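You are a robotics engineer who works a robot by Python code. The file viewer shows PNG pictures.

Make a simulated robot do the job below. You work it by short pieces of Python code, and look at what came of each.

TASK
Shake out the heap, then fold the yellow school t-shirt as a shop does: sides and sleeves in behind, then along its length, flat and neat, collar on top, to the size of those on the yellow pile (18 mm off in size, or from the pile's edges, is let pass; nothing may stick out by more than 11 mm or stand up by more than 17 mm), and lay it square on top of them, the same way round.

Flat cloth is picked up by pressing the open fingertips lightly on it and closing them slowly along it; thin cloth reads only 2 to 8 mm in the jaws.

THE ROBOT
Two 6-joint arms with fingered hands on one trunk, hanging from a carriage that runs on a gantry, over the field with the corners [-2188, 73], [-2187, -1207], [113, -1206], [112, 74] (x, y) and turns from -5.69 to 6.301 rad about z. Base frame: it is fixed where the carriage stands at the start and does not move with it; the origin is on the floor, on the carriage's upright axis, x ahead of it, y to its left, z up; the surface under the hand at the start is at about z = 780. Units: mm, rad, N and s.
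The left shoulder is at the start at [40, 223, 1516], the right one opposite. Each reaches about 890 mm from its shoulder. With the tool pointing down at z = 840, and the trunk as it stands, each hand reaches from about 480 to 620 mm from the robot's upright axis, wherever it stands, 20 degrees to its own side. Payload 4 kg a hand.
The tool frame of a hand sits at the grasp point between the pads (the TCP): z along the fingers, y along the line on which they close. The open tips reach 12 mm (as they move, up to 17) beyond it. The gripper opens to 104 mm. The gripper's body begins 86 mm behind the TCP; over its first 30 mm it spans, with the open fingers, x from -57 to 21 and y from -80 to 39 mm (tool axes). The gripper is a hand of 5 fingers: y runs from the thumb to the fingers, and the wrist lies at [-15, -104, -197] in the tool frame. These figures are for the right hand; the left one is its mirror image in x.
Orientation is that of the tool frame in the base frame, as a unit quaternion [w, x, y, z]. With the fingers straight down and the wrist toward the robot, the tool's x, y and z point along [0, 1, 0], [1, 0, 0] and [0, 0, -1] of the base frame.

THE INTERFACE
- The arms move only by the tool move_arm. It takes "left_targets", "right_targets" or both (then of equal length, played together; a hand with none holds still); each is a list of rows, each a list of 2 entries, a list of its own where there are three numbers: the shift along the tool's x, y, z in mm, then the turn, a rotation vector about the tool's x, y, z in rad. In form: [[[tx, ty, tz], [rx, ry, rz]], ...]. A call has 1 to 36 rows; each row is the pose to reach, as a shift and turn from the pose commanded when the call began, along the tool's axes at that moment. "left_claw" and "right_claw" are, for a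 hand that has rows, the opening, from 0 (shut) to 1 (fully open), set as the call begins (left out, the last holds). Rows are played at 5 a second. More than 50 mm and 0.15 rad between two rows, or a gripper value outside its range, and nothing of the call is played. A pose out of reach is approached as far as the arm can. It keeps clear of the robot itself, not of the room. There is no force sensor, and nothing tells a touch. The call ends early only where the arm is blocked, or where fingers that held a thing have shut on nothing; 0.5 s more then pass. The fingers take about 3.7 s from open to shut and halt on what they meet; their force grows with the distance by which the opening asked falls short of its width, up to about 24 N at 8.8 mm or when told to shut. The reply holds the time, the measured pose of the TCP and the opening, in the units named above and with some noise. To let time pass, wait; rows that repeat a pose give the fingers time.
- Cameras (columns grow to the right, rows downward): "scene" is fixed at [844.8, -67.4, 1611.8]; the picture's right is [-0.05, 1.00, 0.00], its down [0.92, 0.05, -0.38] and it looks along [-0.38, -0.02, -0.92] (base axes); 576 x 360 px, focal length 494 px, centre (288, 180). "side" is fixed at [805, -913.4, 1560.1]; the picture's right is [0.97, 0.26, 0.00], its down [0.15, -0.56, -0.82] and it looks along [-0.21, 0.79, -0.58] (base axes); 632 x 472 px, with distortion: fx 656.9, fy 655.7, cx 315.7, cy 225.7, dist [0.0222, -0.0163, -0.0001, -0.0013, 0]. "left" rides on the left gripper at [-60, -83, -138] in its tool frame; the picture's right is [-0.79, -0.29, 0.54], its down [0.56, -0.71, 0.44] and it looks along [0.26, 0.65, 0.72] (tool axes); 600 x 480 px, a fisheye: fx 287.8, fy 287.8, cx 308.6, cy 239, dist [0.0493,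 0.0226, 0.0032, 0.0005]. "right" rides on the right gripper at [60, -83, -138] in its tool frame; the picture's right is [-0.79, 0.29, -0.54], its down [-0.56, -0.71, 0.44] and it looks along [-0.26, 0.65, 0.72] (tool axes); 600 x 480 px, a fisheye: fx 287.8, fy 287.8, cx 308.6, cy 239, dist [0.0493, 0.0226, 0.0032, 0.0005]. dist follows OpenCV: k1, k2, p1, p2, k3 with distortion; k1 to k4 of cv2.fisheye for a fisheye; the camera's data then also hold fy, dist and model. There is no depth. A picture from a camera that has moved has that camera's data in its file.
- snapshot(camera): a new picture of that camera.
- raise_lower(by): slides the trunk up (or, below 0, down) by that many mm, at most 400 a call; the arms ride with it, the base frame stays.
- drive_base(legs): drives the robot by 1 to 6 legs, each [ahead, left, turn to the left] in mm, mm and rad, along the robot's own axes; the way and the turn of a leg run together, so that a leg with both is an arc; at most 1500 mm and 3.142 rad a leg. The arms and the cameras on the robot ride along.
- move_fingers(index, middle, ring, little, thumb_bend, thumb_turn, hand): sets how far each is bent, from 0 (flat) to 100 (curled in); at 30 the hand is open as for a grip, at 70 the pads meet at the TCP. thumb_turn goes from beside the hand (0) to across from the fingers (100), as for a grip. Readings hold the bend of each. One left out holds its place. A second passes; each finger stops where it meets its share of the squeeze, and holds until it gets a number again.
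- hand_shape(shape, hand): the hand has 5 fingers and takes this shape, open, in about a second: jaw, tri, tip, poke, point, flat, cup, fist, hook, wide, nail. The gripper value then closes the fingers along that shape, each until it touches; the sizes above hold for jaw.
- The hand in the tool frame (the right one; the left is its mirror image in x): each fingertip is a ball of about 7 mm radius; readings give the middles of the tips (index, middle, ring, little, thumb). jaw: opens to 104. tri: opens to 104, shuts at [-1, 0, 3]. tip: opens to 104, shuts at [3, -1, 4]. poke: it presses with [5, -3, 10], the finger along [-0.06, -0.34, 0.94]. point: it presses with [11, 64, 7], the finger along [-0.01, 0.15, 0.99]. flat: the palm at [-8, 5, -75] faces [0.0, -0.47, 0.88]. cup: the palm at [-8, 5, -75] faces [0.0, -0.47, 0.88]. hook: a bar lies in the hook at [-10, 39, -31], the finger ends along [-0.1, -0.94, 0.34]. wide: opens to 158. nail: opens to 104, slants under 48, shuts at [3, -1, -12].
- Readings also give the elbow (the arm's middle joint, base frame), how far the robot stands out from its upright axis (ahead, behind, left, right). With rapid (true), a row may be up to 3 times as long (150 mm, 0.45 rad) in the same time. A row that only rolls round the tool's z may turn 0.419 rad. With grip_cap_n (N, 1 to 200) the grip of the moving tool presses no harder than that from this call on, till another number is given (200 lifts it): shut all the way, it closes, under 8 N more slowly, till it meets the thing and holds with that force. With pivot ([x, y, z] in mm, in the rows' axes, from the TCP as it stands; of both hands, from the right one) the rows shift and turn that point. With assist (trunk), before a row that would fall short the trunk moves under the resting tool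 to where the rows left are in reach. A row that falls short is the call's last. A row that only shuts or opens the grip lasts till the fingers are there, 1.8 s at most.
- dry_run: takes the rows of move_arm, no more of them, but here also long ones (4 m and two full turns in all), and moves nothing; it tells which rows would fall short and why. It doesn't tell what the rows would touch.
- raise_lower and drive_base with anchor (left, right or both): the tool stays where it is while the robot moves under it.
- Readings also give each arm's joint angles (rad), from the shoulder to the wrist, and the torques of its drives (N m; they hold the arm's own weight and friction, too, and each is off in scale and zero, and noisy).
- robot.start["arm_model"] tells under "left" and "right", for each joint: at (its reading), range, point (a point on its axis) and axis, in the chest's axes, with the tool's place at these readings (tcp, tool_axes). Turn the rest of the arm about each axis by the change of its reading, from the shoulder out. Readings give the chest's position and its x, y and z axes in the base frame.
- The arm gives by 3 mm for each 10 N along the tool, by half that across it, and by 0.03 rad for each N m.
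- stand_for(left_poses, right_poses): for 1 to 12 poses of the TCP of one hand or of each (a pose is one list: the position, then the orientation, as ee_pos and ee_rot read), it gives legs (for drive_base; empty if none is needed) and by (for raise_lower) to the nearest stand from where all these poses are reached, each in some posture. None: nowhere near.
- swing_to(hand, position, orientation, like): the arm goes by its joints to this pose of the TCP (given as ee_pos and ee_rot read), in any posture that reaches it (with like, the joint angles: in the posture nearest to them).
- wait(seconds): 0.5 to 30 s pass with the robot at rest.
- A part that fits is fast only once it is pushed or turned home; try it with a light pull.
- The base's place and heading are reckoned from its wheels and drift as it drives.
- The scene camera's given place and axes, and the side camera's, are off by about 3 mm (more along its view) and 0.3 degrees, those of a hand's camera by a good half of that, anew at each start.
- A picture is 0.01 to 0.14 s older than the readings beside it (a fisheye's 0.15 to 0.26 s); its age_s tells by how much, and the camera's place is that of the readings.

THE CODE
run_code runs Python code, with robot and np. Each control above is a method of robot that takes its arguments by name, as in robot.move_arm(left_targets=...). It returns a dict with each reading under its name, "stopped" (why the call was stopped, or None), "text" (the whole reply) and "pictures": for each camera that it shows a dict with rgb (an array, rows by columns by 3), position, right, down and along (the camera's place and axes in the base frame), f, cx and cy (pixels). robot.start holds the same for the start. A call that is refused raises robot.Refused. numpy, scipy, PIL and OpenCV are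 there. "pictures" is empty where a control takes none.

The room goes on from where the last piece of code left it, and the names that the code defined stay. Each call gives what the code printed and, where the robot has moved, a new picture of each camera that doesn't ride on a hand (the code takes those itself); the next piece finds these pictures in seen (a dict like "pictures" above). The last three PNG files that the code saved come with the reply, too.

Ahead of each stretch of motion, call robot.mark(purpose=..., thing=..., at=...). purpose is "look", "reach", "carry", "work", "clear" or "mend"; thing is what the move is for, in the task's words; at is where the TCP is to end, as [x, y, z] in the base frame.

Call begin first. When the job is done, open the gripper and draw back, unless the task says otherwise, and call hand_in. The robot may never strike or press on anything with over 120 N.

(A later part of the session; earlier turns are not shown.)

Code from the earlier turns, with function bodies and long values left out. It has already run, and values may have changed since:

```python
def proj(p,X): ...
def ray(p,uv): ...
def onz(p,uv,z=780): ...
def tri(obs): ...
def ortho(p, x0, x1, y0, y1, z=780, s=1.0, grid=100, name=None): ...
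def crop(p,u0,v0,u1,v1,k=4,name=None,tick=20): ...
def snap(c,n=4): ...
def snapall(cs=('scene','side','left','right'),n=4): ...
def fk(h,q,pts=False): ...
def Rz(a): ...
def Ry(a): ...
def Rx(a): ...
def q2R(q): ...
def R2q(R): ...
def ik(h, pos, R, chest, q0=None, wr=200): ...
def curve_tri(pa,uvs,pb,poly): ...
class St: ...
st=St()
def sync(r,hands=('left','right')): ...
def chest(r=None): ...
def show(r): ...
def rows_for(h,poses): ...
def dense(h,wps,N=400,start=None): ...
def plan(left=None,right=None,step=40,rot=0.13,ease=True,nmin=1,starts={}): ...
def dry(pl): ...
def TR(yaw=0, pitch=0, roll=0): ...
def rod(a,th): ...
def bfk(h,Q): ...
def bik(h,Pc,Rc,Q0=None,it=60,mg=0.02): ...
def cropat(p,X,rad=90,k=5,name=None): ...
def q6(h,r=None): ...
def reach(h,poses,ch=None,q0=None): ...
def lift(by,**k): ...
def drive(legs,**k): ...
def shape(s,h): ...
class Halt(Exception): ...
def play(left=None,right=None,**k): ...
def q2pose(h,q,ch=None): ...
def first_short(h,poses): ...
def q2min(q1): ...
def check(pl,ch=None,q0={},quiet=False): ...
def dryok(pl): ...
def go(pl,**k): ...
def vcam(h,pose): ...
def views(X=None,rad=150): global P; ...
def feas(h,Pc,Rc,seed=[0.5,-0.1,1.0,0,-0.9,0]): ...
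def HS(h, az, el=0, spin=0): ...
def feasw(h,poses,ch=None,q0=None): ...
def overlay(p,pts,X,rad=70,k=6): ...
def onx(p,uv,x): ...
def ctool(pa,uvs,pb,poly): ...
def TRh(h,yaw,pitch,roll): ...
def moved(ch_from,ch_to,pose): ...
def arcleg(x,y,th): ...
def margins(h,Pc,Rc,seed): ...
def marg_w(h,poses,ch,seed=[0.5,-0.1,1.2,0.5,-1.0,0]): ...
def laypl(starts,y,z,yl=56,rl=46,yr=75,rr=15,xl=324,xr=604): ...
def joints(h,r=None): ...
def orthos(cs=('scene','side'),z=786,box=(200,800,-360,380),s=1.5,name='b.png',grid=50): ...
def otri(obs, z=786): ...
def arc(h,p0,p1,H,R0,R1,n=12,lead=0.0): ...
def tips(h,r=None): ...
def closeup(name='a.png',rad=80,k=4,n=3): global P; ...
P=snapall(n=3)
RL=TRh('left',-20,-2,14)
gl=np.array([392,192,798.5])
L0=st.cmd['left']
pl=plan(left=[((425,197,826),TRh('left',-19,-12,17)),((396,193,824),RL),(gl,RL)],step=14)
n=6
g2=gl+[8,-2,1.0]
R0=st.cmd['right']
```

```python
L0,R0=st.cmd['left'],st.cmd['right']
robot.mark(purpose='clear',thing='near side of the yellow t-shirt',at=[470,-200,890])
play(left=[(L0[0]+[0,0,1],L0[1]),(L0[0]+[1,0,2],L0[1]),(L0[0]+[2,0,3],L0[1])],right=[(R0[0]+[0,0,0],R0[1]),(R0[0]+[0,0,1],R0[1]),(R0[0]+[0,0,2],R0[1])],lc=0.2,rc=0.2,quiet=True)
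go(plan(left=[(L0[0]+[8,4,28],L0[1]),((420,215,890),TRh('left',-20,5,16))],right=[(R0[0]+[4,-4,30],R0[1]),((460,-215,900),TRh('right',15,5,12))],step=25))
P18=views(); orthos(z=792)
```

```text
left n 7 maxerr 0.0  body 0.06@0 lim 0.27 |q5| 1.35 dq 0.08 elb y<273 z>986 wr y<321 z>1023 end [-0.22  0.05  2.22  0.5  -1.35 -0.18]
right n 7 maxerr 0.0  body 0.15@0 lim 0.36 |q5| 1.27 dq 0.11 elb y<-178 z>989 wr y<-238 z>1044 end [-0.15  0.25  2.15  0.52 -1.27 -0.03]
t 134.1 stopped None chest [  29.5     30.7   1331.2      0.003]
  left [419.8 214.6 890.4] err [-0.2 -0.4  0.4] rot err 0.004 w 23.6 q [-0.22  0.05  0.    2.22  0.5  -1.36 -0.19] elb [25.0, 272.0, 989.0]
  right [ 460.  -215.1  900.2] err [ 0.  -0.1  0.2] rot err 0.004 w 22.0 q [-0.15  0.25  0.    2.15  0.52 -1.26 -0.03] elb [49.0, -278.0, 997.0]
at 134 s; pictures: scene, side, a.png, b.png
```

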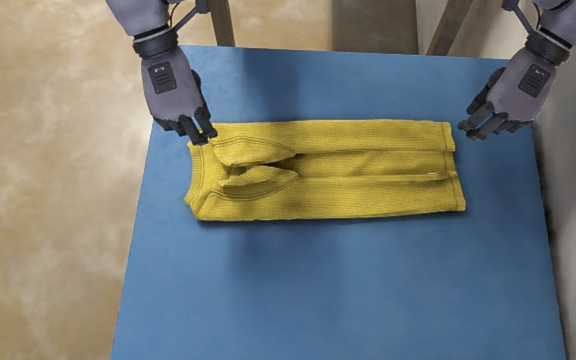

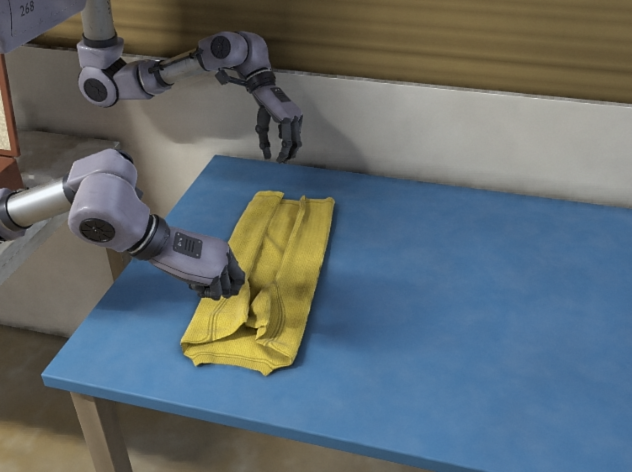

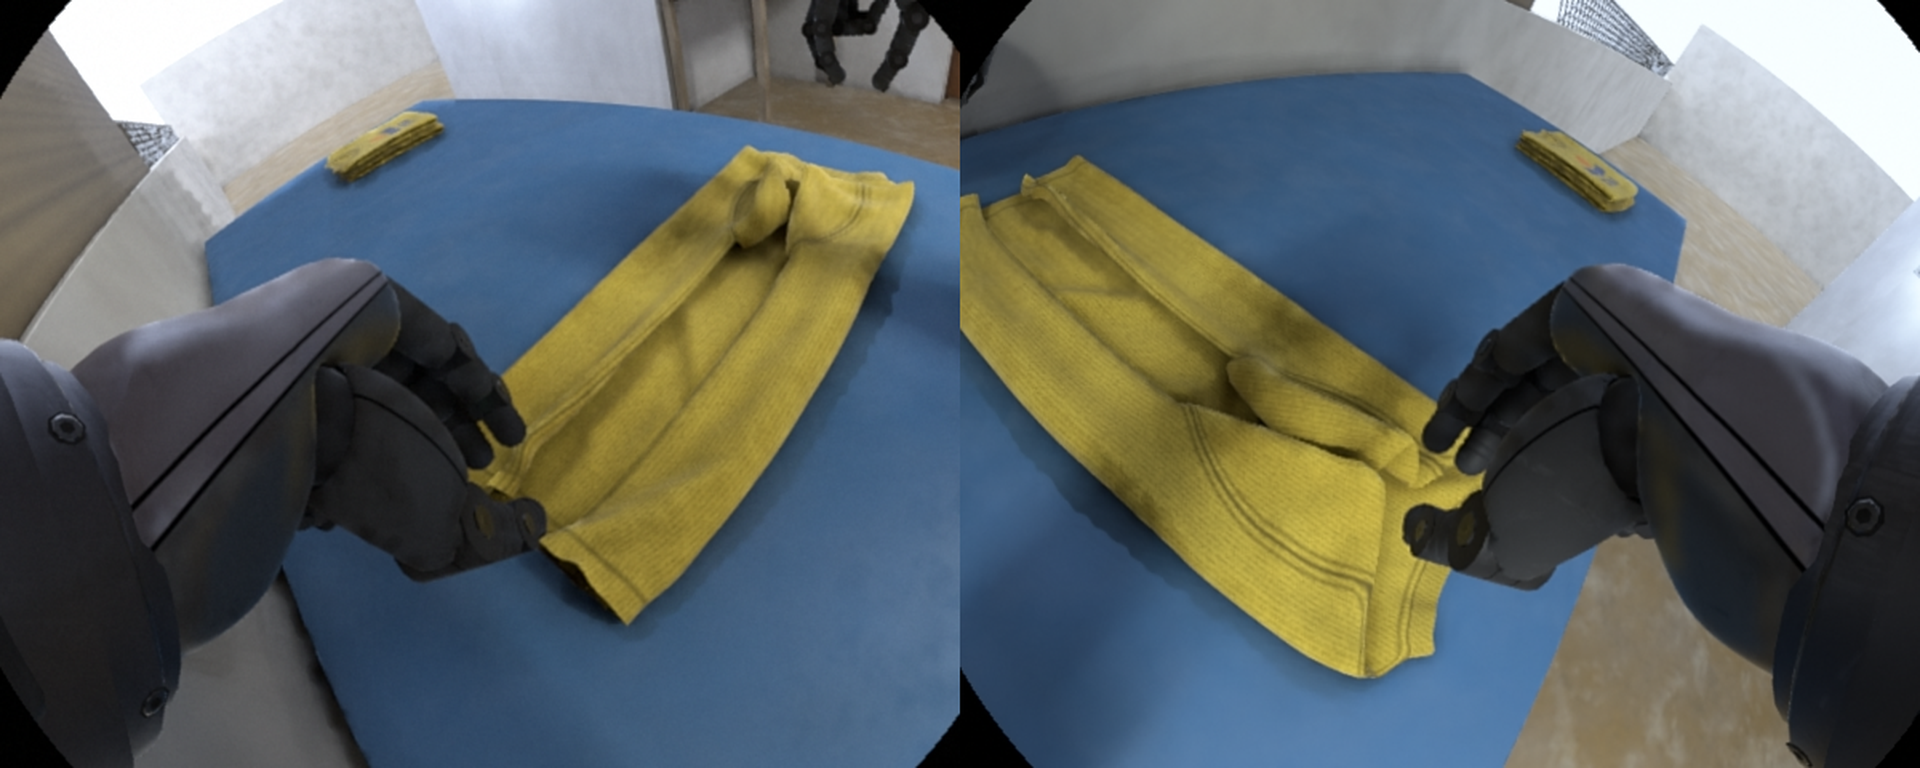

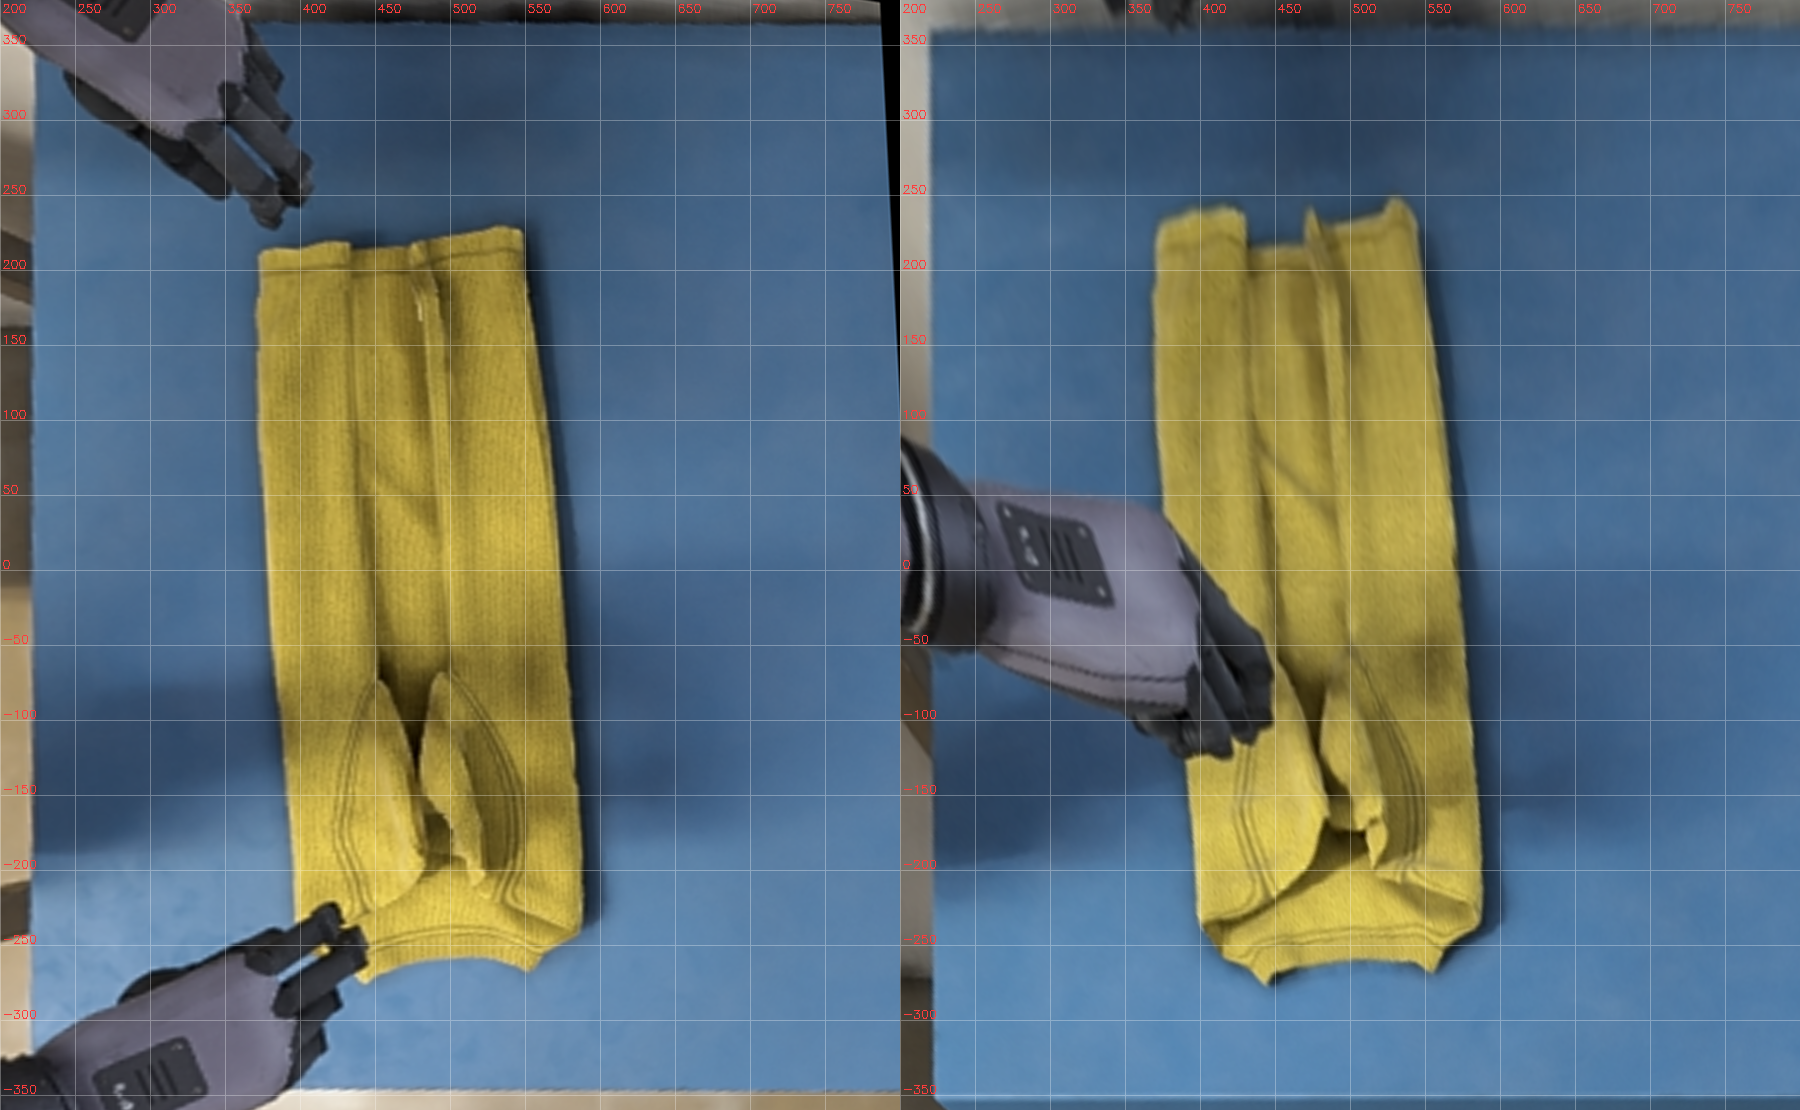

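```python
views()
orthos(('scene','side'),790,(300,720,-340,300),1.5)
```

```text
at 134 s; pictures: a.png, b.png
```

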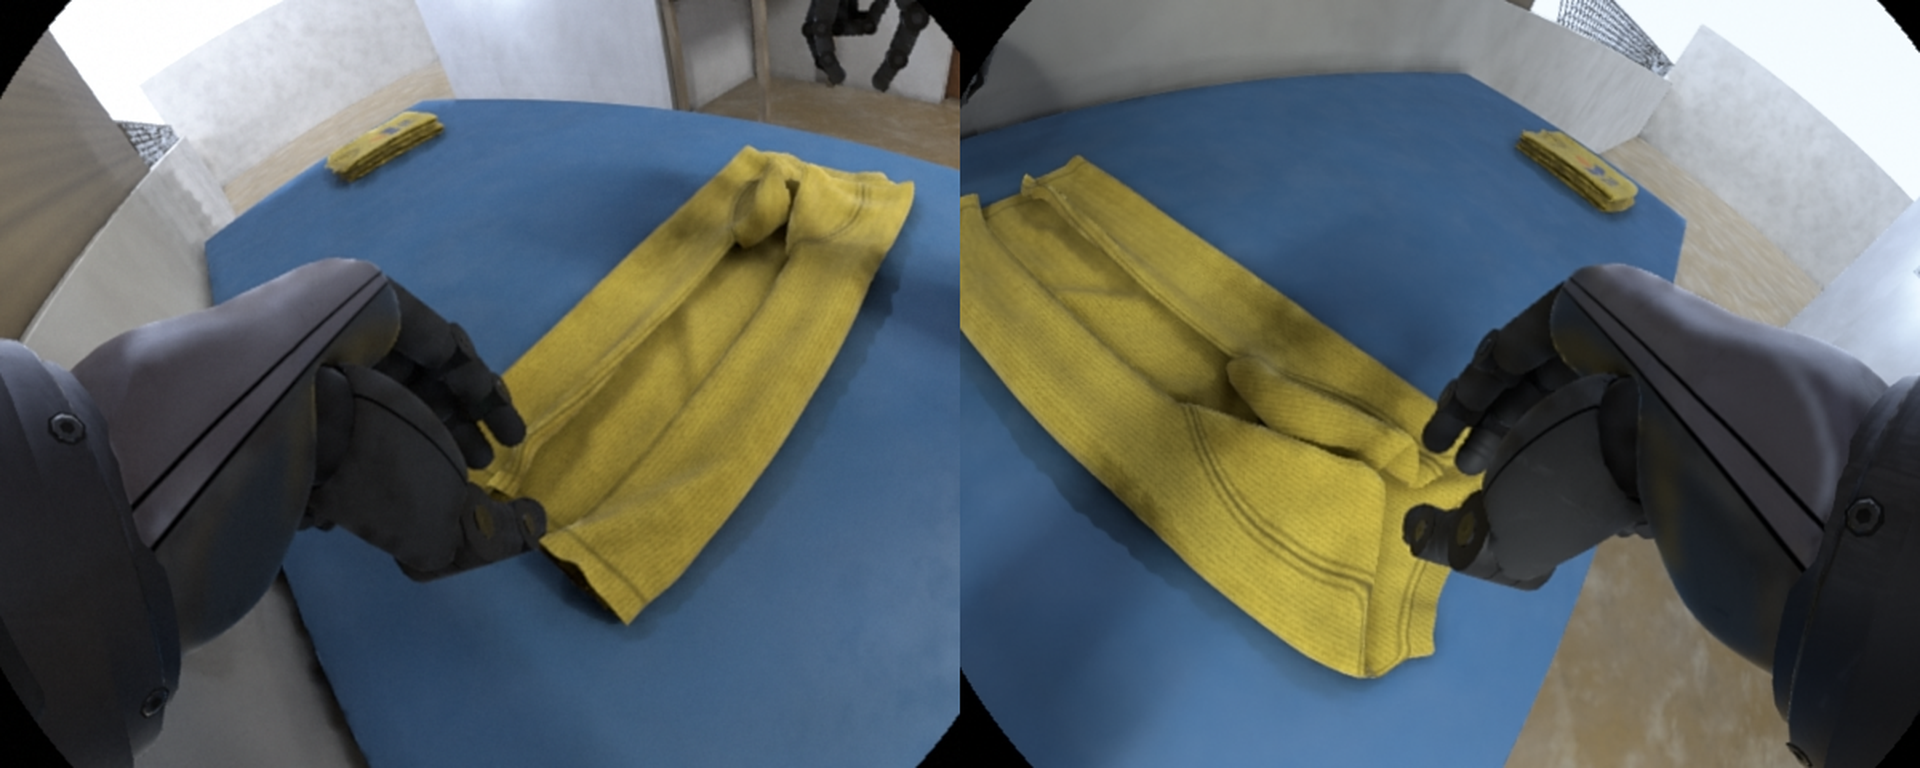

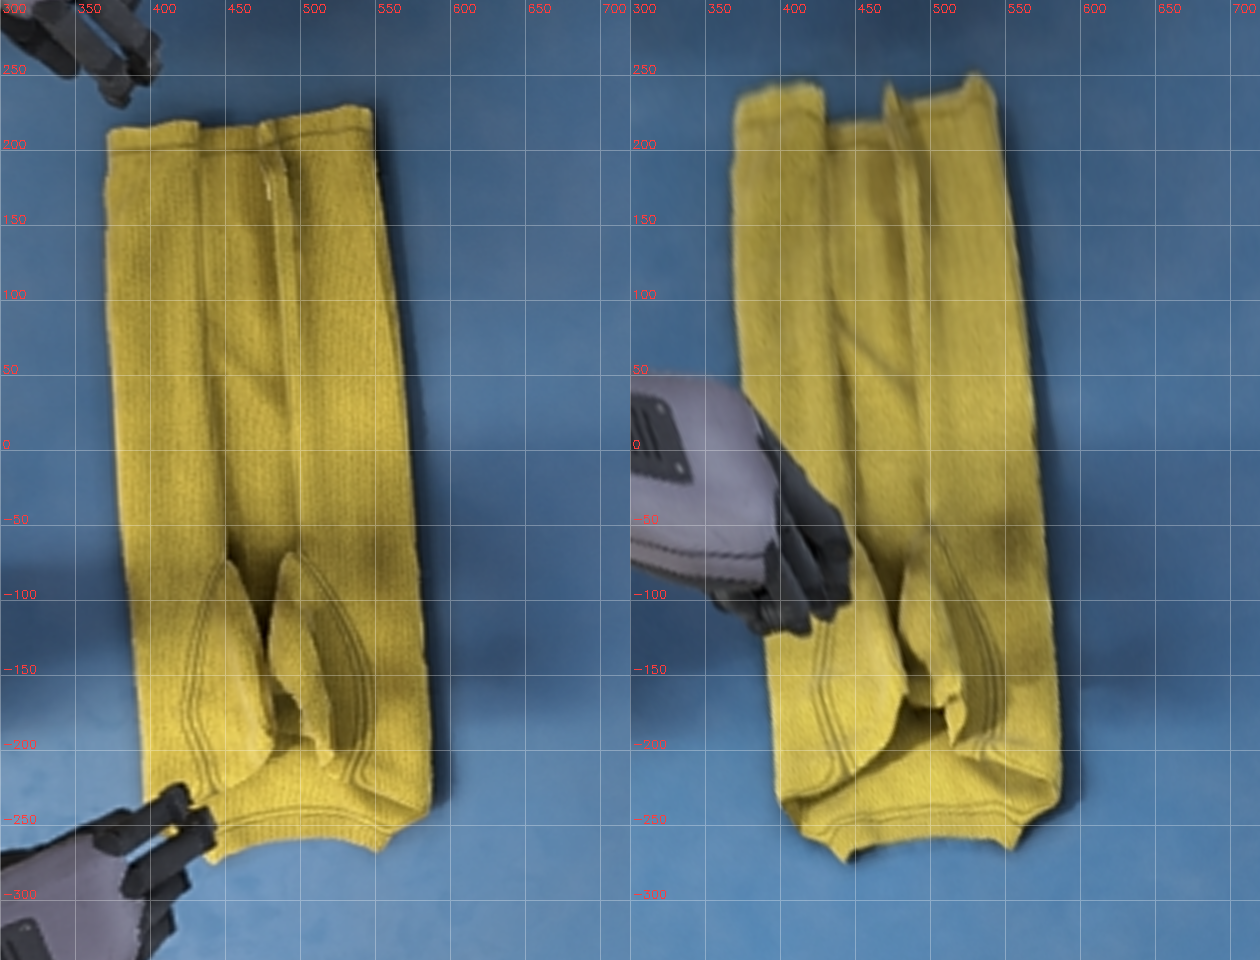

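```python
from PIL import Image
ims=[cropat(P[c],np.array([490,-140,800.]),r,k) for c,r,k in (('right',110,4),('left',55,8),('side',73,6),('scene',73,6))]
print([type(i) for i in ims],[getattr(i,'shape',getattr(i,'size',None)) for i in ims])
A=[np.asarray(Image.fromarray(np.asarray(i)).resize((880,880))) for i in ims]
Image.fromarray(np.vstack([np.hstack(A[:2]),np.hstack(A[2:])])).save('a.png')
```

```text
[<class 'numpy.ndarray'>, <class 'numpy.ndarray'>, <class 'numpy.ndarray'>, <class 'numpy.ndarray'>] [(880, 880, 3), (880, 880, 3), (876, 876, 3), (876, 876, 3)]
at 134 s; pictures: a.png
```

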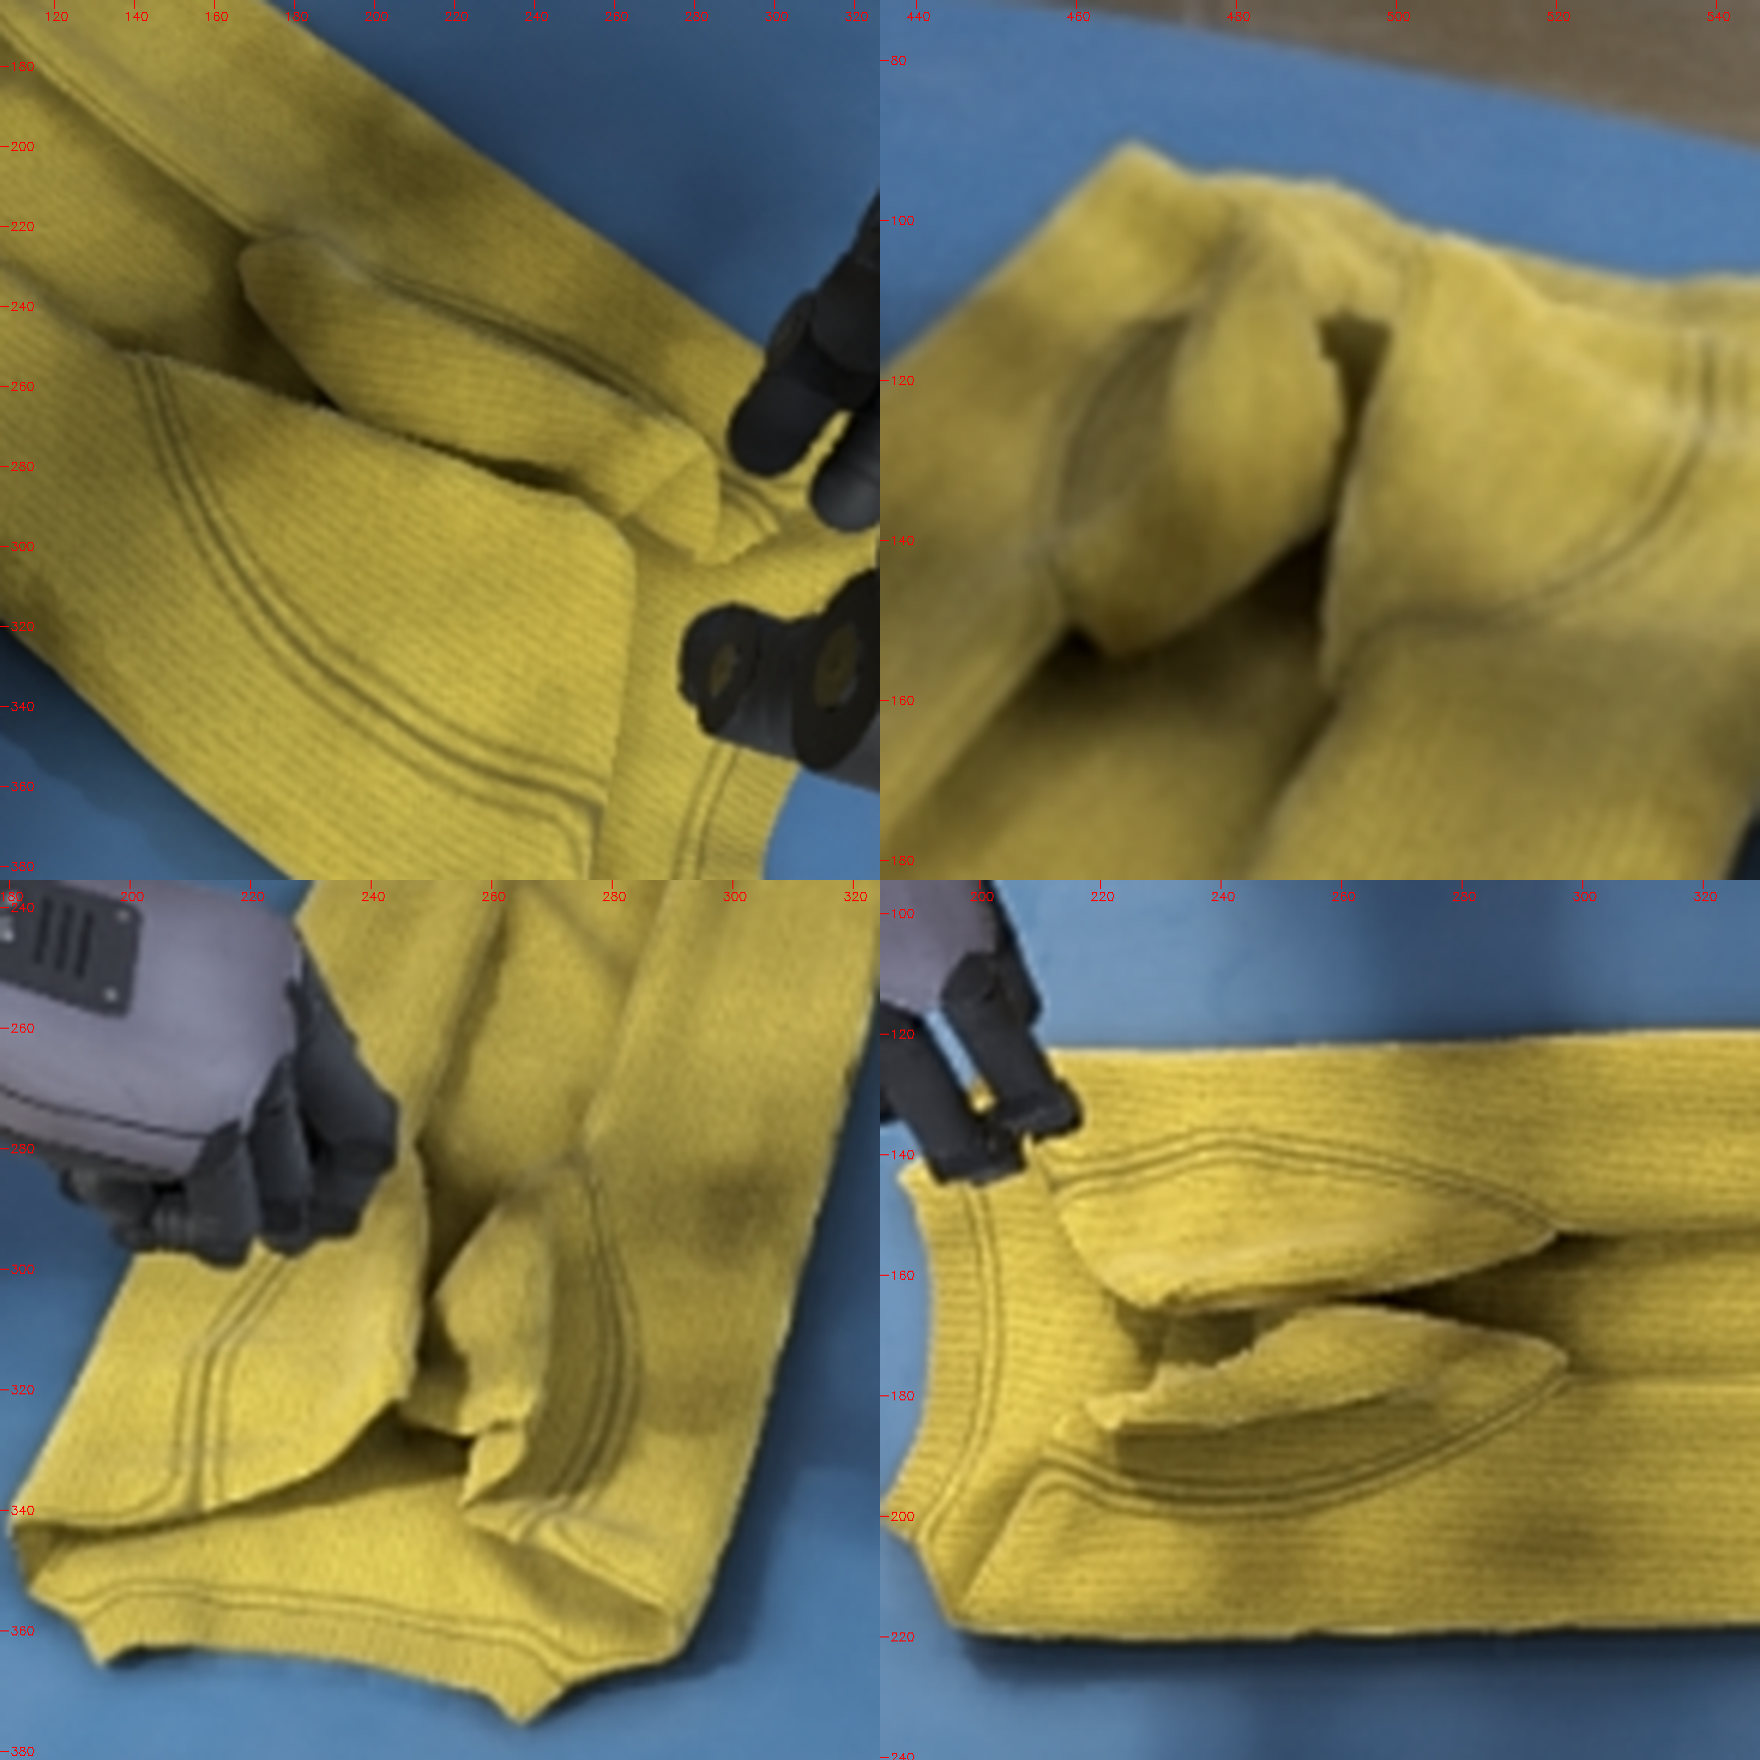

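```python
print(tri([(P['scene'],217.6,182),(P['side'],265.6,325.9),(P['right'],285,275.7)]))
print(tri([(P['scene'],226.5,164),(P['side'],246.4,321.7),(P['right'],263.7,295.7)]))
print('far armpit',tri([(P['scene'],297.5,175),(P['side'],273,281),(P['right'],172,222)]))
print('near armpit',tri([(P['scene'],295.5,153.5),(P['side'],247.5,279),(P['right'],138,252)]))
print('near seam top',tri([(P['scene'],212,146),(P['side'],212,340),(P['right'],258,368)]))
print('far seam top',tri([(P['scene'],210,189),(P['side'],264,344.5),(P['right'],299,296)]))
print(joints('left'),joints('right'))
for k in ('left','right'):
    am=robot.start['arm_model'][k]
    print(k,am)
```

```text
Traceback (most recent call last):
  File "code74", line 2, in <module>
    print(tri([(P['scene'],217.6,182),(P['side'],265.6,325.9),(P['right'],285,275.7)]))
          ~~~^^^^^^^^^^^^^^^^^^^^^^^^^^^^^^^^^^^^^^^^^^^^^^^^^^^^^^^^^^^^^^^^^^^^^^^^^
  File "code2", line 45, in tri
    for p,uv in obs:
        ^^^^
ValueError: too many values to unpack (expected 2)
at 134 s; pictures: none, as the robot has not moved
```

```python
def T3(*a): return tri([(P[c],(u,v)) for c,u,v in a])
print(T3(('scene',217.6,182),('side',265.6,325.9),('right',285,275.7)))
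print(T3(('scene',226.5,164),('side',246.4,321.7),('right',263.7,295.7)))
print('far armpit',T3(('scene',297.5,175),('side',273,281),('right',172,222)))
print('near armpit',T3(('scene',295.5,153.5),('side',247.5,279),('right',138,252)))
print('near seam top',T3(('scene',212,146),('side',212,340),('right',258,368)))
print('far seam top',T3(('scene',210,189),('side',264,344.5),('right',299,296)))
print(joints('left'),joints('right'))
for k in ('right',):
    am=robot.start['arm_model'][k]
    print(k,am)
```

```text
(array([ 529. , -197. ,  821.6]), [7.8, 4.3, 6.9])
(array([ 495. , -190.6,  819.3]), [3.3, 3.4, 2.2])
far armpit (array([500.7, -66.2, 803. ]), [1.6, 2.4, 1.8])
near armpit (array([454.3, -70.7, 799.3]), [3.2, 3.3, 3.3])
near seam top (array([ 448.1, -224.9,  797.2]), [1.9, 2.8, 2.4])
far seam top (array([ 533.8, -216.5,  800.3]), [4.1, 2.7, 3.5])
[[  69.043  183.219 1331.2  ]
 [  68.831  253.819 1331.2  ]
 [  24.663  271.556  989.092]
 [ 127.143  270.057 1002.826]
 [ 330.94   320.187 1066.106]
 [ 361.015  296.21  1026.904]] [[  69.957 -121.479 1331.2  ]
 [  70.169 -192.179 1331.2  ]
 [  49.187 -278.394  997.354]
 [ 151.492 -270.762 1010.05 ]
 [ 357.209 -300.201 1079.598]
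 [ 390.447 -281.833 1039.646]]
right {'at': [0.15499, 0.11938, 0.0, 1.57795, 0.11851, -1.08682, 0.00087], 'range': [[-1.15192, 2.96706], [-0.40143, 2.56563], [0.0, 0.0], [0.03491, 2.51327], [-2.86234, 2.86234], [-2.00713, 2.00713], [-3.00197, 3.00197]], 'point': [[40.0, -152.3, 0.0], [40.0, -223.0, 0.0], [55.8, -235.3, -101.3], [122.6, -264.0, -332.9], [225.0, -267.5, -346.6], [432.3, -329.9, -312.6], [465.5, -329.9, -356.6]], 'axis': [[0.0, -1.0, 0.0], [-0.988, 0.0, -0.1543], [0.0, 0.0, 0.0], [-0.0184, -0.9929, 0.1177], [0.9869, 0.0009, 0.1614], [0.0007, -1.0, 0.0011], [0.602, -0.0005, -0.7985]], 'slides': [False, False, False, False, False, False, False], 'tcp': [536.8, -315.0, -509.9], 'tool_axes': [[0.0, 1.0, -0.0006], [1.0, 0.0, 0.0002], [0.0002, -0.0006, -1.0]]}
at 134 s; pictures: none, as the robot has not moved
```

```python
robot.mark(purpose='work',thing='yellow school t-shirt (press the sleeves flat)',at=[450,-150,755])
r=shape('flat','right')
print(st.r['text'][-1500:])
pos,R=st.cmd['right'][0],st.cmd['right'][1]
print(np.round((tips('right')-pos)@R,1))
```

```text
right flat [2.0, 1.0, 7.0, 9.0, 33.0, 5.0] [[15.2, 93.6, -21.8], [-10.2, 104.0, -18.1], [-33.5, 89.8, -15.9], [-58.6, 69.2, -31.0], [44.1, 54.5, -44.8]] 96.1
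time_s: 135.0
left_ee_pos: [419.9, 214.8, 890.0]
left_ee_rot: [0.114, 0.814, 0.562, -0.09]
left_grip_width: 23.6
left_shape: tri
left_bend: [62.0, 62.0, 95.0, 96.0, 61.0, 100.0]
left_fingertips: [[-6.6, 17.8, 2.9], [9.9, 17.9, 3.8], [25.9, -8.3, -56.3], [43.1, -9.4, -61.6], [-0.3, -18.9, 2.4]]
left_joint angles: [-0.215, 0.052, 0.0, 2.217, 0.497, -1.356, -0.185]
left_joint torques: [8.59, 0.69, 1.37, 8.12, -0.53, 0.98, -0.05]
left_elbow: [25.0, 272.0, 989.0]
right_ee_pos: [460.3, -215.0, 899.9]
right_ee_rot: [-0.056, 0.601, 0.791, 0.099]
right_grip_width: 96.1
right_shape: flat
right_bend: [2.0, 1.0, 7.0, 9.0, 33.0, 5.0]
right_fingertips: [[15.2, 93.6, -21.8], [-10.2, 104.0, -18.1], [-33.5, 89.8, -15.9], [-58.6, 69.2, -31.0], [44.1, 54.5, -44.8]]
right_joint angles: [-0.152, 0.253, 0.0, 2.152, 0.525, -1.262, -0.031]
right_joint torques: [5.92, 3.65, 0.08, 8.38, -0.69, 0.93, -0.18]
right_elbow: [50.0, -278.0, 997.0]
trunk travel left (down, up): [-504.0, 296.0]
robot x, y, heading: [30.8, 28.6, 0.004]
stands out: [540.0, 90.0, 340.0, 380.0]
chest position: [29.5, 30.8, 1331.2]
chest axes: [[1.0, 0.0029, 0.0], [-0.0029, 1.0, 0.0], [0.0, 0.0, 1.0]]
[[ 15.1  93.9 -22. ]
 [-10.2 104.3 -18.2]
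 [ 44.   54.7 -44.9]]
at 135 s; pictures: scene, side
```

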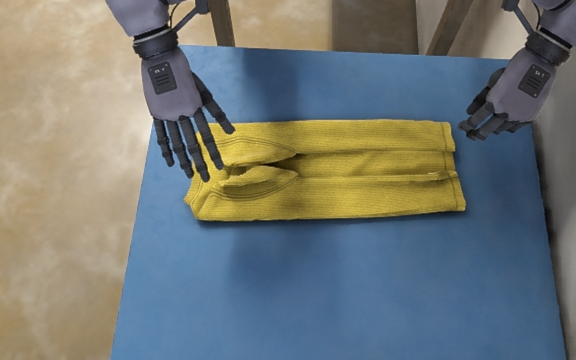

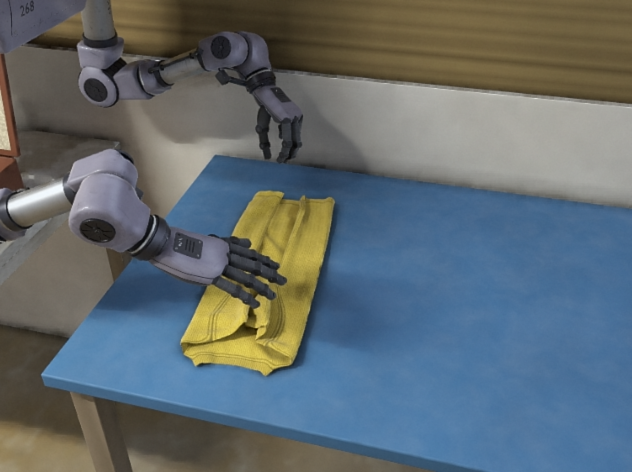

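```python
FT=np.array([[15.2,93.6,-21.8],[-10.2,104.0,-18.1],[-33.5,89.8,-15.9],[-58.6,69.2,-31.0],[44.1,54.5,-44.8]])
def flatpose(h,tipxy,zpad,R):
    F=FT.copy()
    if h=='left': F[:,0]*=-1
    W=F@R.T
    p=np.array([tipxy[0]-W[1,0],tipxy[1]-W[1,1],780.6+zpad+7-W[:3,2].mean()])
    return p,R,W+p
for yaw in (0,10,20):
  for roll in (0,-4):
    R=TRh('right',yaw,22,roll)
    p,R,W=flatpose('right',(568,-150+yaw*1.2),10,R)
    print(yaw,roll,np.round(p),np.round(W).tolist(),'cam',np.round(p+R@[60,-83,-138]))
    print('   ',feasw('right',[(p,R)]), marg_w('right',[(p,R)],chest()))
print(chest())
```

```text
0 0 [ 478. -140.  744.] [[557.0, -125.0, 800.0], [568.0, -150.0, 800.0], [556.0, -173.0, 793.0], [531.0, -198.0, 799.0], [512.0, -96.0, 806.0]] cam [350. -80. 841.]
    (array([False]), array([[-0.246, -0.258,  1.527, -0.311, -0.253,  0.056]]), array([[[  69.941, -121.383, 1331.2  ],
        [  70.147, -192.083, 1331.2  ],
        [  18.146, -104.367, 1001.158],
        [ 104.463,  -95.271,  945.012],
        [ 307.586, -154.82 ,  888.281],
        [ 354.844, -154.792,  859.911]]])) (array([-0.205]), array([[-0.246, -0.258,  1.527, -0.311, -0.253,  0.056]]), array([[[  40.   , -152.3  ,    0.   ],
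        [  40.   , -223.   ,    0.   ],
        [ -11.746, -135.133, -330.042],
        [  74.597, -126.288, -386.188],
        [ 277.546, -186.425, -442.919],
        [ 324.805, -186.535, -471.289]]]))
0 -4 [ 479. -141.  744.] [[558.0, -124.0, 798.0], [568.0, -150.0, 800.0], [555.0, -173.0, 794.0], [530.0, -197.0, 802.0], [514.0, -94.0, 803.0]] cam [352. -72. 837.]
    (array([False]), array([[-0.245, -0.253,  1.438, -0.752, -0.19 ,  0.459]]), array([[[  69.941, -121.383, 1331.2  ],
        [  70.147, -192.083, 1331.2  ],
        [  18.358, -106.058, 1000.68 ],
        [  99.384,  -95.024,  937.444],
        [ 307.63 , -142.312,  888.246],
        [ 354.842, -145.349,  859.962]]])) (array([-0.19]), array([[-0.245, -0.253,  1.438, -0.752, -0.19 ,  0.459]]), array([[[  40.   , -152.3  ,    0.   ],
        [  40.   , -223.   ,    0.   ],
        [ -11.539, -136.825, -330.52 ],
        [  69.518, -126.026, -393.756],
        [ 277.626, -173.918, -442.954],
        [ 324.83 , -177.092, -471.238]]]))
10 0 [ 478. -144.  744.] [[553.0, -115.0, 800.0], [568.0, -138.0, 800.0], [560.0, -163.0, 793.0], [540.0, -192.0, 799.0], [504.0, -94.0, 806.0]] cam [ 341. -107.  841.]
    (array([ True]), array([[-0.242, -0.174,  1.642,  0.237, -0.407, -0.474]]), array([[[  69.941, -121.383, 1331.2  ],
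        [  70.147, -192.083, 1331.2  ],
        [  17.926, -132.818,  994.916],
        [ 110.257, -128.541,  948.631],
        [ 312.37 , -187.954,  888.271],
        [ 358.915, -179.733,  859.911]]])) (array([0.049]), array([[-0.242, -0.174,  1.642,  0.237, -0.407, -0.474]]), array([[[  40.   , -152.3  ,    0.   ],
        [  40.   , -223.   ,    0.   ],
        [ -12.049, -163.583, -336.284],
        [  80.294, -159.574, -382.569],
        [ 282.235, -219.573, -442.929],
        [ 328.803, -211.488, -471.289]]]))
10 -4 [ 478. -145.  744.] [[553.0, -115.0, 798.0], [568.0, -138.0, 800.0], [559.0, -163.0, 794.0], [538.0, -191.0, 802.0], [505.0, -92.0, 803.0]] cam [341. -98. 837.]
    (array([False]), array([[-0.245, -0.211,  1.612,  0.083, -0.351, -0.41 ]]), array([[[  69.941, -121.383, 1331.2  ],
        [  70.147, -192.083, 1331.2  ],
        [  17.756, -120.226,  997.407],
        [ 108.582, -114.473,  948.384],
        [ 310.236, -175.627,  888.225],
        [ 357.273, -170.434,  859.962]]])) (array([-0.063]), array([[-0.245, -0.211,  1.612,  0.083, -0.351, -0.41 ]]), array([[[  40.   , -152.3  ,    0.   ],
        [  40.   , -223.   ,    0.   ],
        [ -12.182, -150.991, -333.793],
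        [  78.661, -145.502, -382.816],
        [ 280.136, -207.24 , -442.975],
        [ 327.188, -202.184, -471.238]]]))
20 0 [ 480. -147.  744.] [[549.0, -106.0, 800.0], [568.0, -126.0, 800.0], [564.0, -152.0, 793.0], [550.0, -184.0, 799.0], [497.0, -94.0, 806.0]] cam [ 339. -135.  841.]
    (array([ True]), array([[-0.216, -0.067,  1.673,  0.549, -0.54 , -0.732]]), array([[[  69.941, -121.383, 1331.2  ],
        [  70.147, -192.083, 1331.2  ],
        [  25.852, -169.256,  989.377],
        [ 120.607, -167.626,  948.091],
        [ 324.924, -219.577,  888.269],
        [ 369.338, -203.407,  859.911]]])) (array([0.34]), array([[-0.216, -0.067,  1.673,  0.549, -0.54 , -0.732]]), array([[[  40.   , -152.3  ,    0.   ],
        [  40.   , -223.   ,    0.   ],
        [  -4.228, -200.044, -341.823],
        [  90.531, -198.689, -383.109],
        [ 294.697, -251.232, -442.931],
        [ 339.157, -235.191, -471.289]]]))
20 -4 [ 481. -148.  744.] [[550.0, -105.0, 798.0], [568.0, -126.0, 800.0], [564.0, -152.0, 794.0], [548.0, -184.0, 802.0], [498.0, -92.0, 803.0]] cam [ 338. -126.  837.]
    (array([ True]), array([[-0.225, -0.107,  1.665,  0.446, -0.49 , -0.725]]), array([[[  69.941, -121.383, 1331.2  ],
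        [  70.147, -192.083, 1331.2  ],
        [  23.077, -155.505,  990.946],
        [ 117.151, -152.993,  948.174],
        [ 320.681, -207.806,  888.221],
        [ 366.107, -194.534,  859.962]]])) (array([0.249]), array([[-0.225, -0.107,  1.665,  0.446, -0.49 , -0.725]]), array([[[  40.   , -152.3  ,    0.   ],
        [  40.   , -223.   ,    0.   ],
        [  -6.963, -186.285, -340.254],
        [  87.118, -184.047, -383.026],
        [ 290.487, -239.45 , -442.979],
        [ 335.952, -226.309, -471.238]]]))
(29.5, 30.8, 1331.2, 0.0028999918703743553)
at 135 s; pictures: none, as the robot has not moved
```

```python
r=robot.move_fingers(ring=1,little=6,hand='right'); st.r=r
FT=np.array(r['right_fingertips']); print(FT, r['right_bend'])
R=TRh('right',16,22,-2)
p,R,W=flatpose('right',(566,-138),11,R); print(np.round(p),np.round(W))
pl=plan(right=[(p+[0,0,45],R),(p+[0,0,12],R),(p,R)],step=30)
go(pl)
print(st.r['right_joint torques'],st.r['right_bend'])
views()
```

```text
[[ 15.   95.3 -24. ]
 [-10.2 105.6 -18.9]
 [-34.8  95.7 -23.9]
 [-58.6  72.  -32.2]
 [ 41.3  57.4 -47.6]] [0.0, 0.0, 2.0, 5.0, 32.0, 1.0]
[ 476. -154.  741.] [[ 548. -117.  798.]
 [ 566. -138.  798.]
 [ 562. -165.  800.]
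 [ 544. -194.  799.]
 [ 499. -103.  805.]]
right n 7 maxerr 0.0  body 0.06@4 lim 0.27 |q5| 0.45 dq 0.22 elb y<-147 z>988 wr y<-209 z>885 end [-0.24 -0.11  1.66  0.41 -0.45 -0.64]
t 137.8 stopped None chest [  29.6     30.8   1331.2      0.003]
  left [420.  214.8 890. ] err [ 0.  -0.2  0. ] rot err 0.003 w 23.6 q [-0.22  0.05  0.    2.22  0.5  -1.36 -0.18] elb [25.0, 272.0, 989.0]
  right [ 476.3 -154.1  740.5] err [ 0.1 -0.3 -0.1] rot err 0.002 w 36.5 q [-0.24 -0.11  0.    1.66  0.41 -0.45 -0.64] elb [18.0, -156.0, 992.0]
[3.72, -2.19, 0.1, 8.72, -0.71, 0.77, -0.12] [0.0, 0.0, 1.0, 5.0, 32.0, 1.0]
at 138 s; pictures: scene, side, a.png
```

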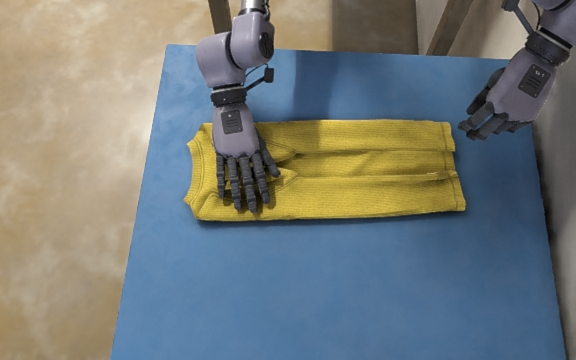

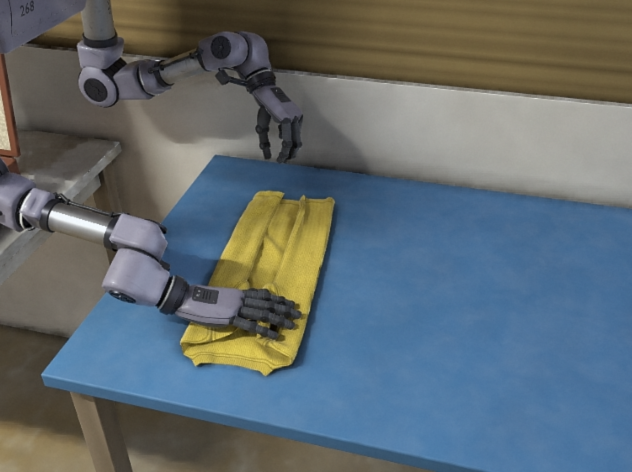

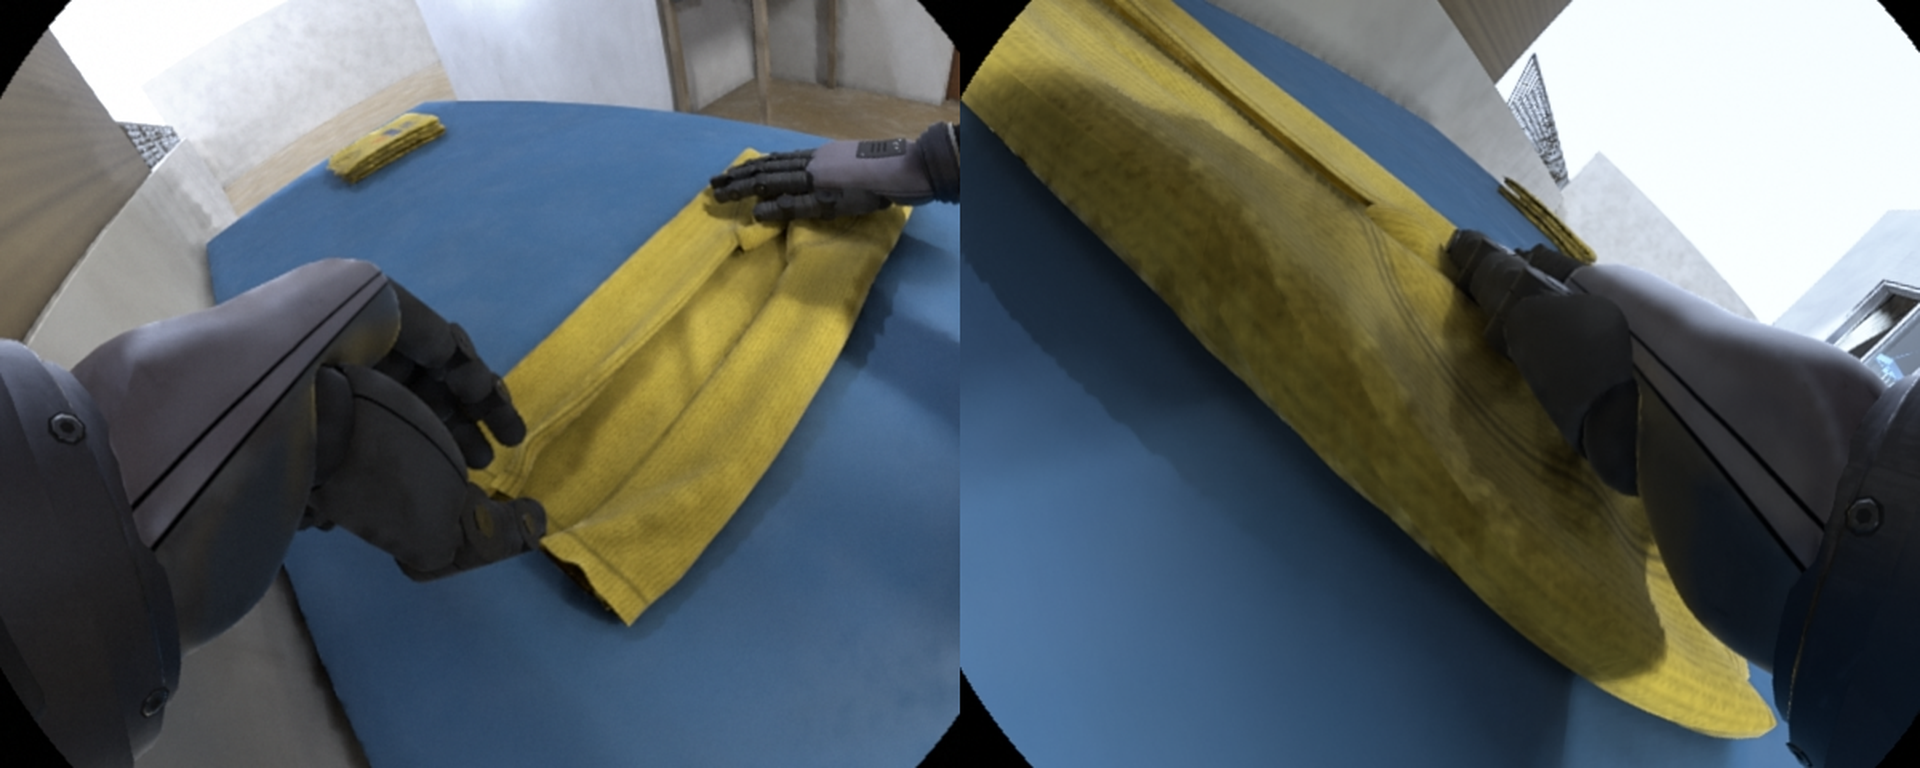

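```python
R2=TRh('right',16,25,-2)
p2,R2,W=flatpose('right',(566,-138),8,R2); print(np.round(p2),np.round(W),np.round(p2+R2@[60,-83,-138]))
pl={'right':[(p2,R2),(p2,R2),(p2,R2)]}
print(type(plan(right=[(p2,R2)])), plan(right=[(p2,R2)]).keys())
go(pl)
print(st.r['right_joint torques'],st.r['right_bend'])
robot.mark(purpose='clear',thing='yellow school t-shirt',at=[430,-215,870])
pl=plan(right=[(p2+[0,0,35],R2),(np.array([440,-205,860.]),TRh('right',16,12,6))],step=35)
go(pl)
views()
def four(X,name='b.png',rs=(110,55,73,73)):
    A=[]
    for c,r in zip(('right','left','side','scene'),rs):
        try: i=cropat(P[c],np.array(X,float),r,max(1,int(round(440/r))))
        except Exception as e: i=np.zeros((10,10,3),np.uint8)
        A.append(np.asarray(Image.fromarray(np.asarray(i)).resize((880,880))))
    Image.fromarray(np.vstack([np.hstack(A[:2]),np.hstack(A[2:])])).save(name)
four([490,-140,800])
```

```text
[ 479. -153.  733.] [[ 548. -117.  795.]
 [ 566. -138.  795.]
 [ 562. -165.  797.]
 [ 544. -194.  795.]
 [ 499. -103.  799.]] [ 334. -127.  821.]
<class 'dict'> dict_keys(['right'])
right n 3 maxerr 0.0  body 0.10@1 lim 0.31 |q5| 0.38 dq 0.13 elb y<-161 z>991 wr y<-210 z>868 end [-0.24 -0.09  1.62  0.54 -0.38 -0.74]
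t 138.4 stopped None chest [  29.5     30.9   1331.2      0.003]
  left [420.  214.9 890. ] err [ 0.  -0.1  0. ] rot err 0.002 w 23.6 q [-0.22  0.05  0.    2.22  0.5  -1.36 -0.18] elb [25.0, 272.0, 989.0]
  right [ 479.5 -152.7  733.6] err [0.3 0.3 0.3] rot err 0.004 w 36.5 q [-0.24 -0.09  0.    1.62  0.52 -0.39 -0.73] elb [19.0, -160.0, 991.0]
[4.57, -1.05, 0.04, 8.1, -0.53, 0.78, -0.17] [0.0, 0.0, 1.0, 5.0, 32.0, 1.0]
right n 6 maxerr 0.0  body 0.08@1 lim 0.30 |q5| 0.42 dq 0.18 elb y<-156 z>992 wr y<-210 z>883 end [-0.3   0.13  2.13  0.41 -1.01 -0.22]
t 140.1 stopped None chest [  29.4     30.9   1331.2      0.003]
  left [419.8 214.9 890. ] err [-0.2 -0.1  0. ] rot err 0.005 w 23.6 q [-0.22  0.05  0.    2.22  0.5  -1.36 -0.18] elb [25.0, 272.0, 989.0]
  right [ 439.2 -204.8  860. ] err [-0.8  0.2  0. ] rot err 0.006 w 36.5 q [-0.3   0.13  0.    2.13  0.4  -1.01 -0.22] elb [-2.0, -236.0, 996.0]
at 140 s; pictures: scene, side, a.png, b.png
```

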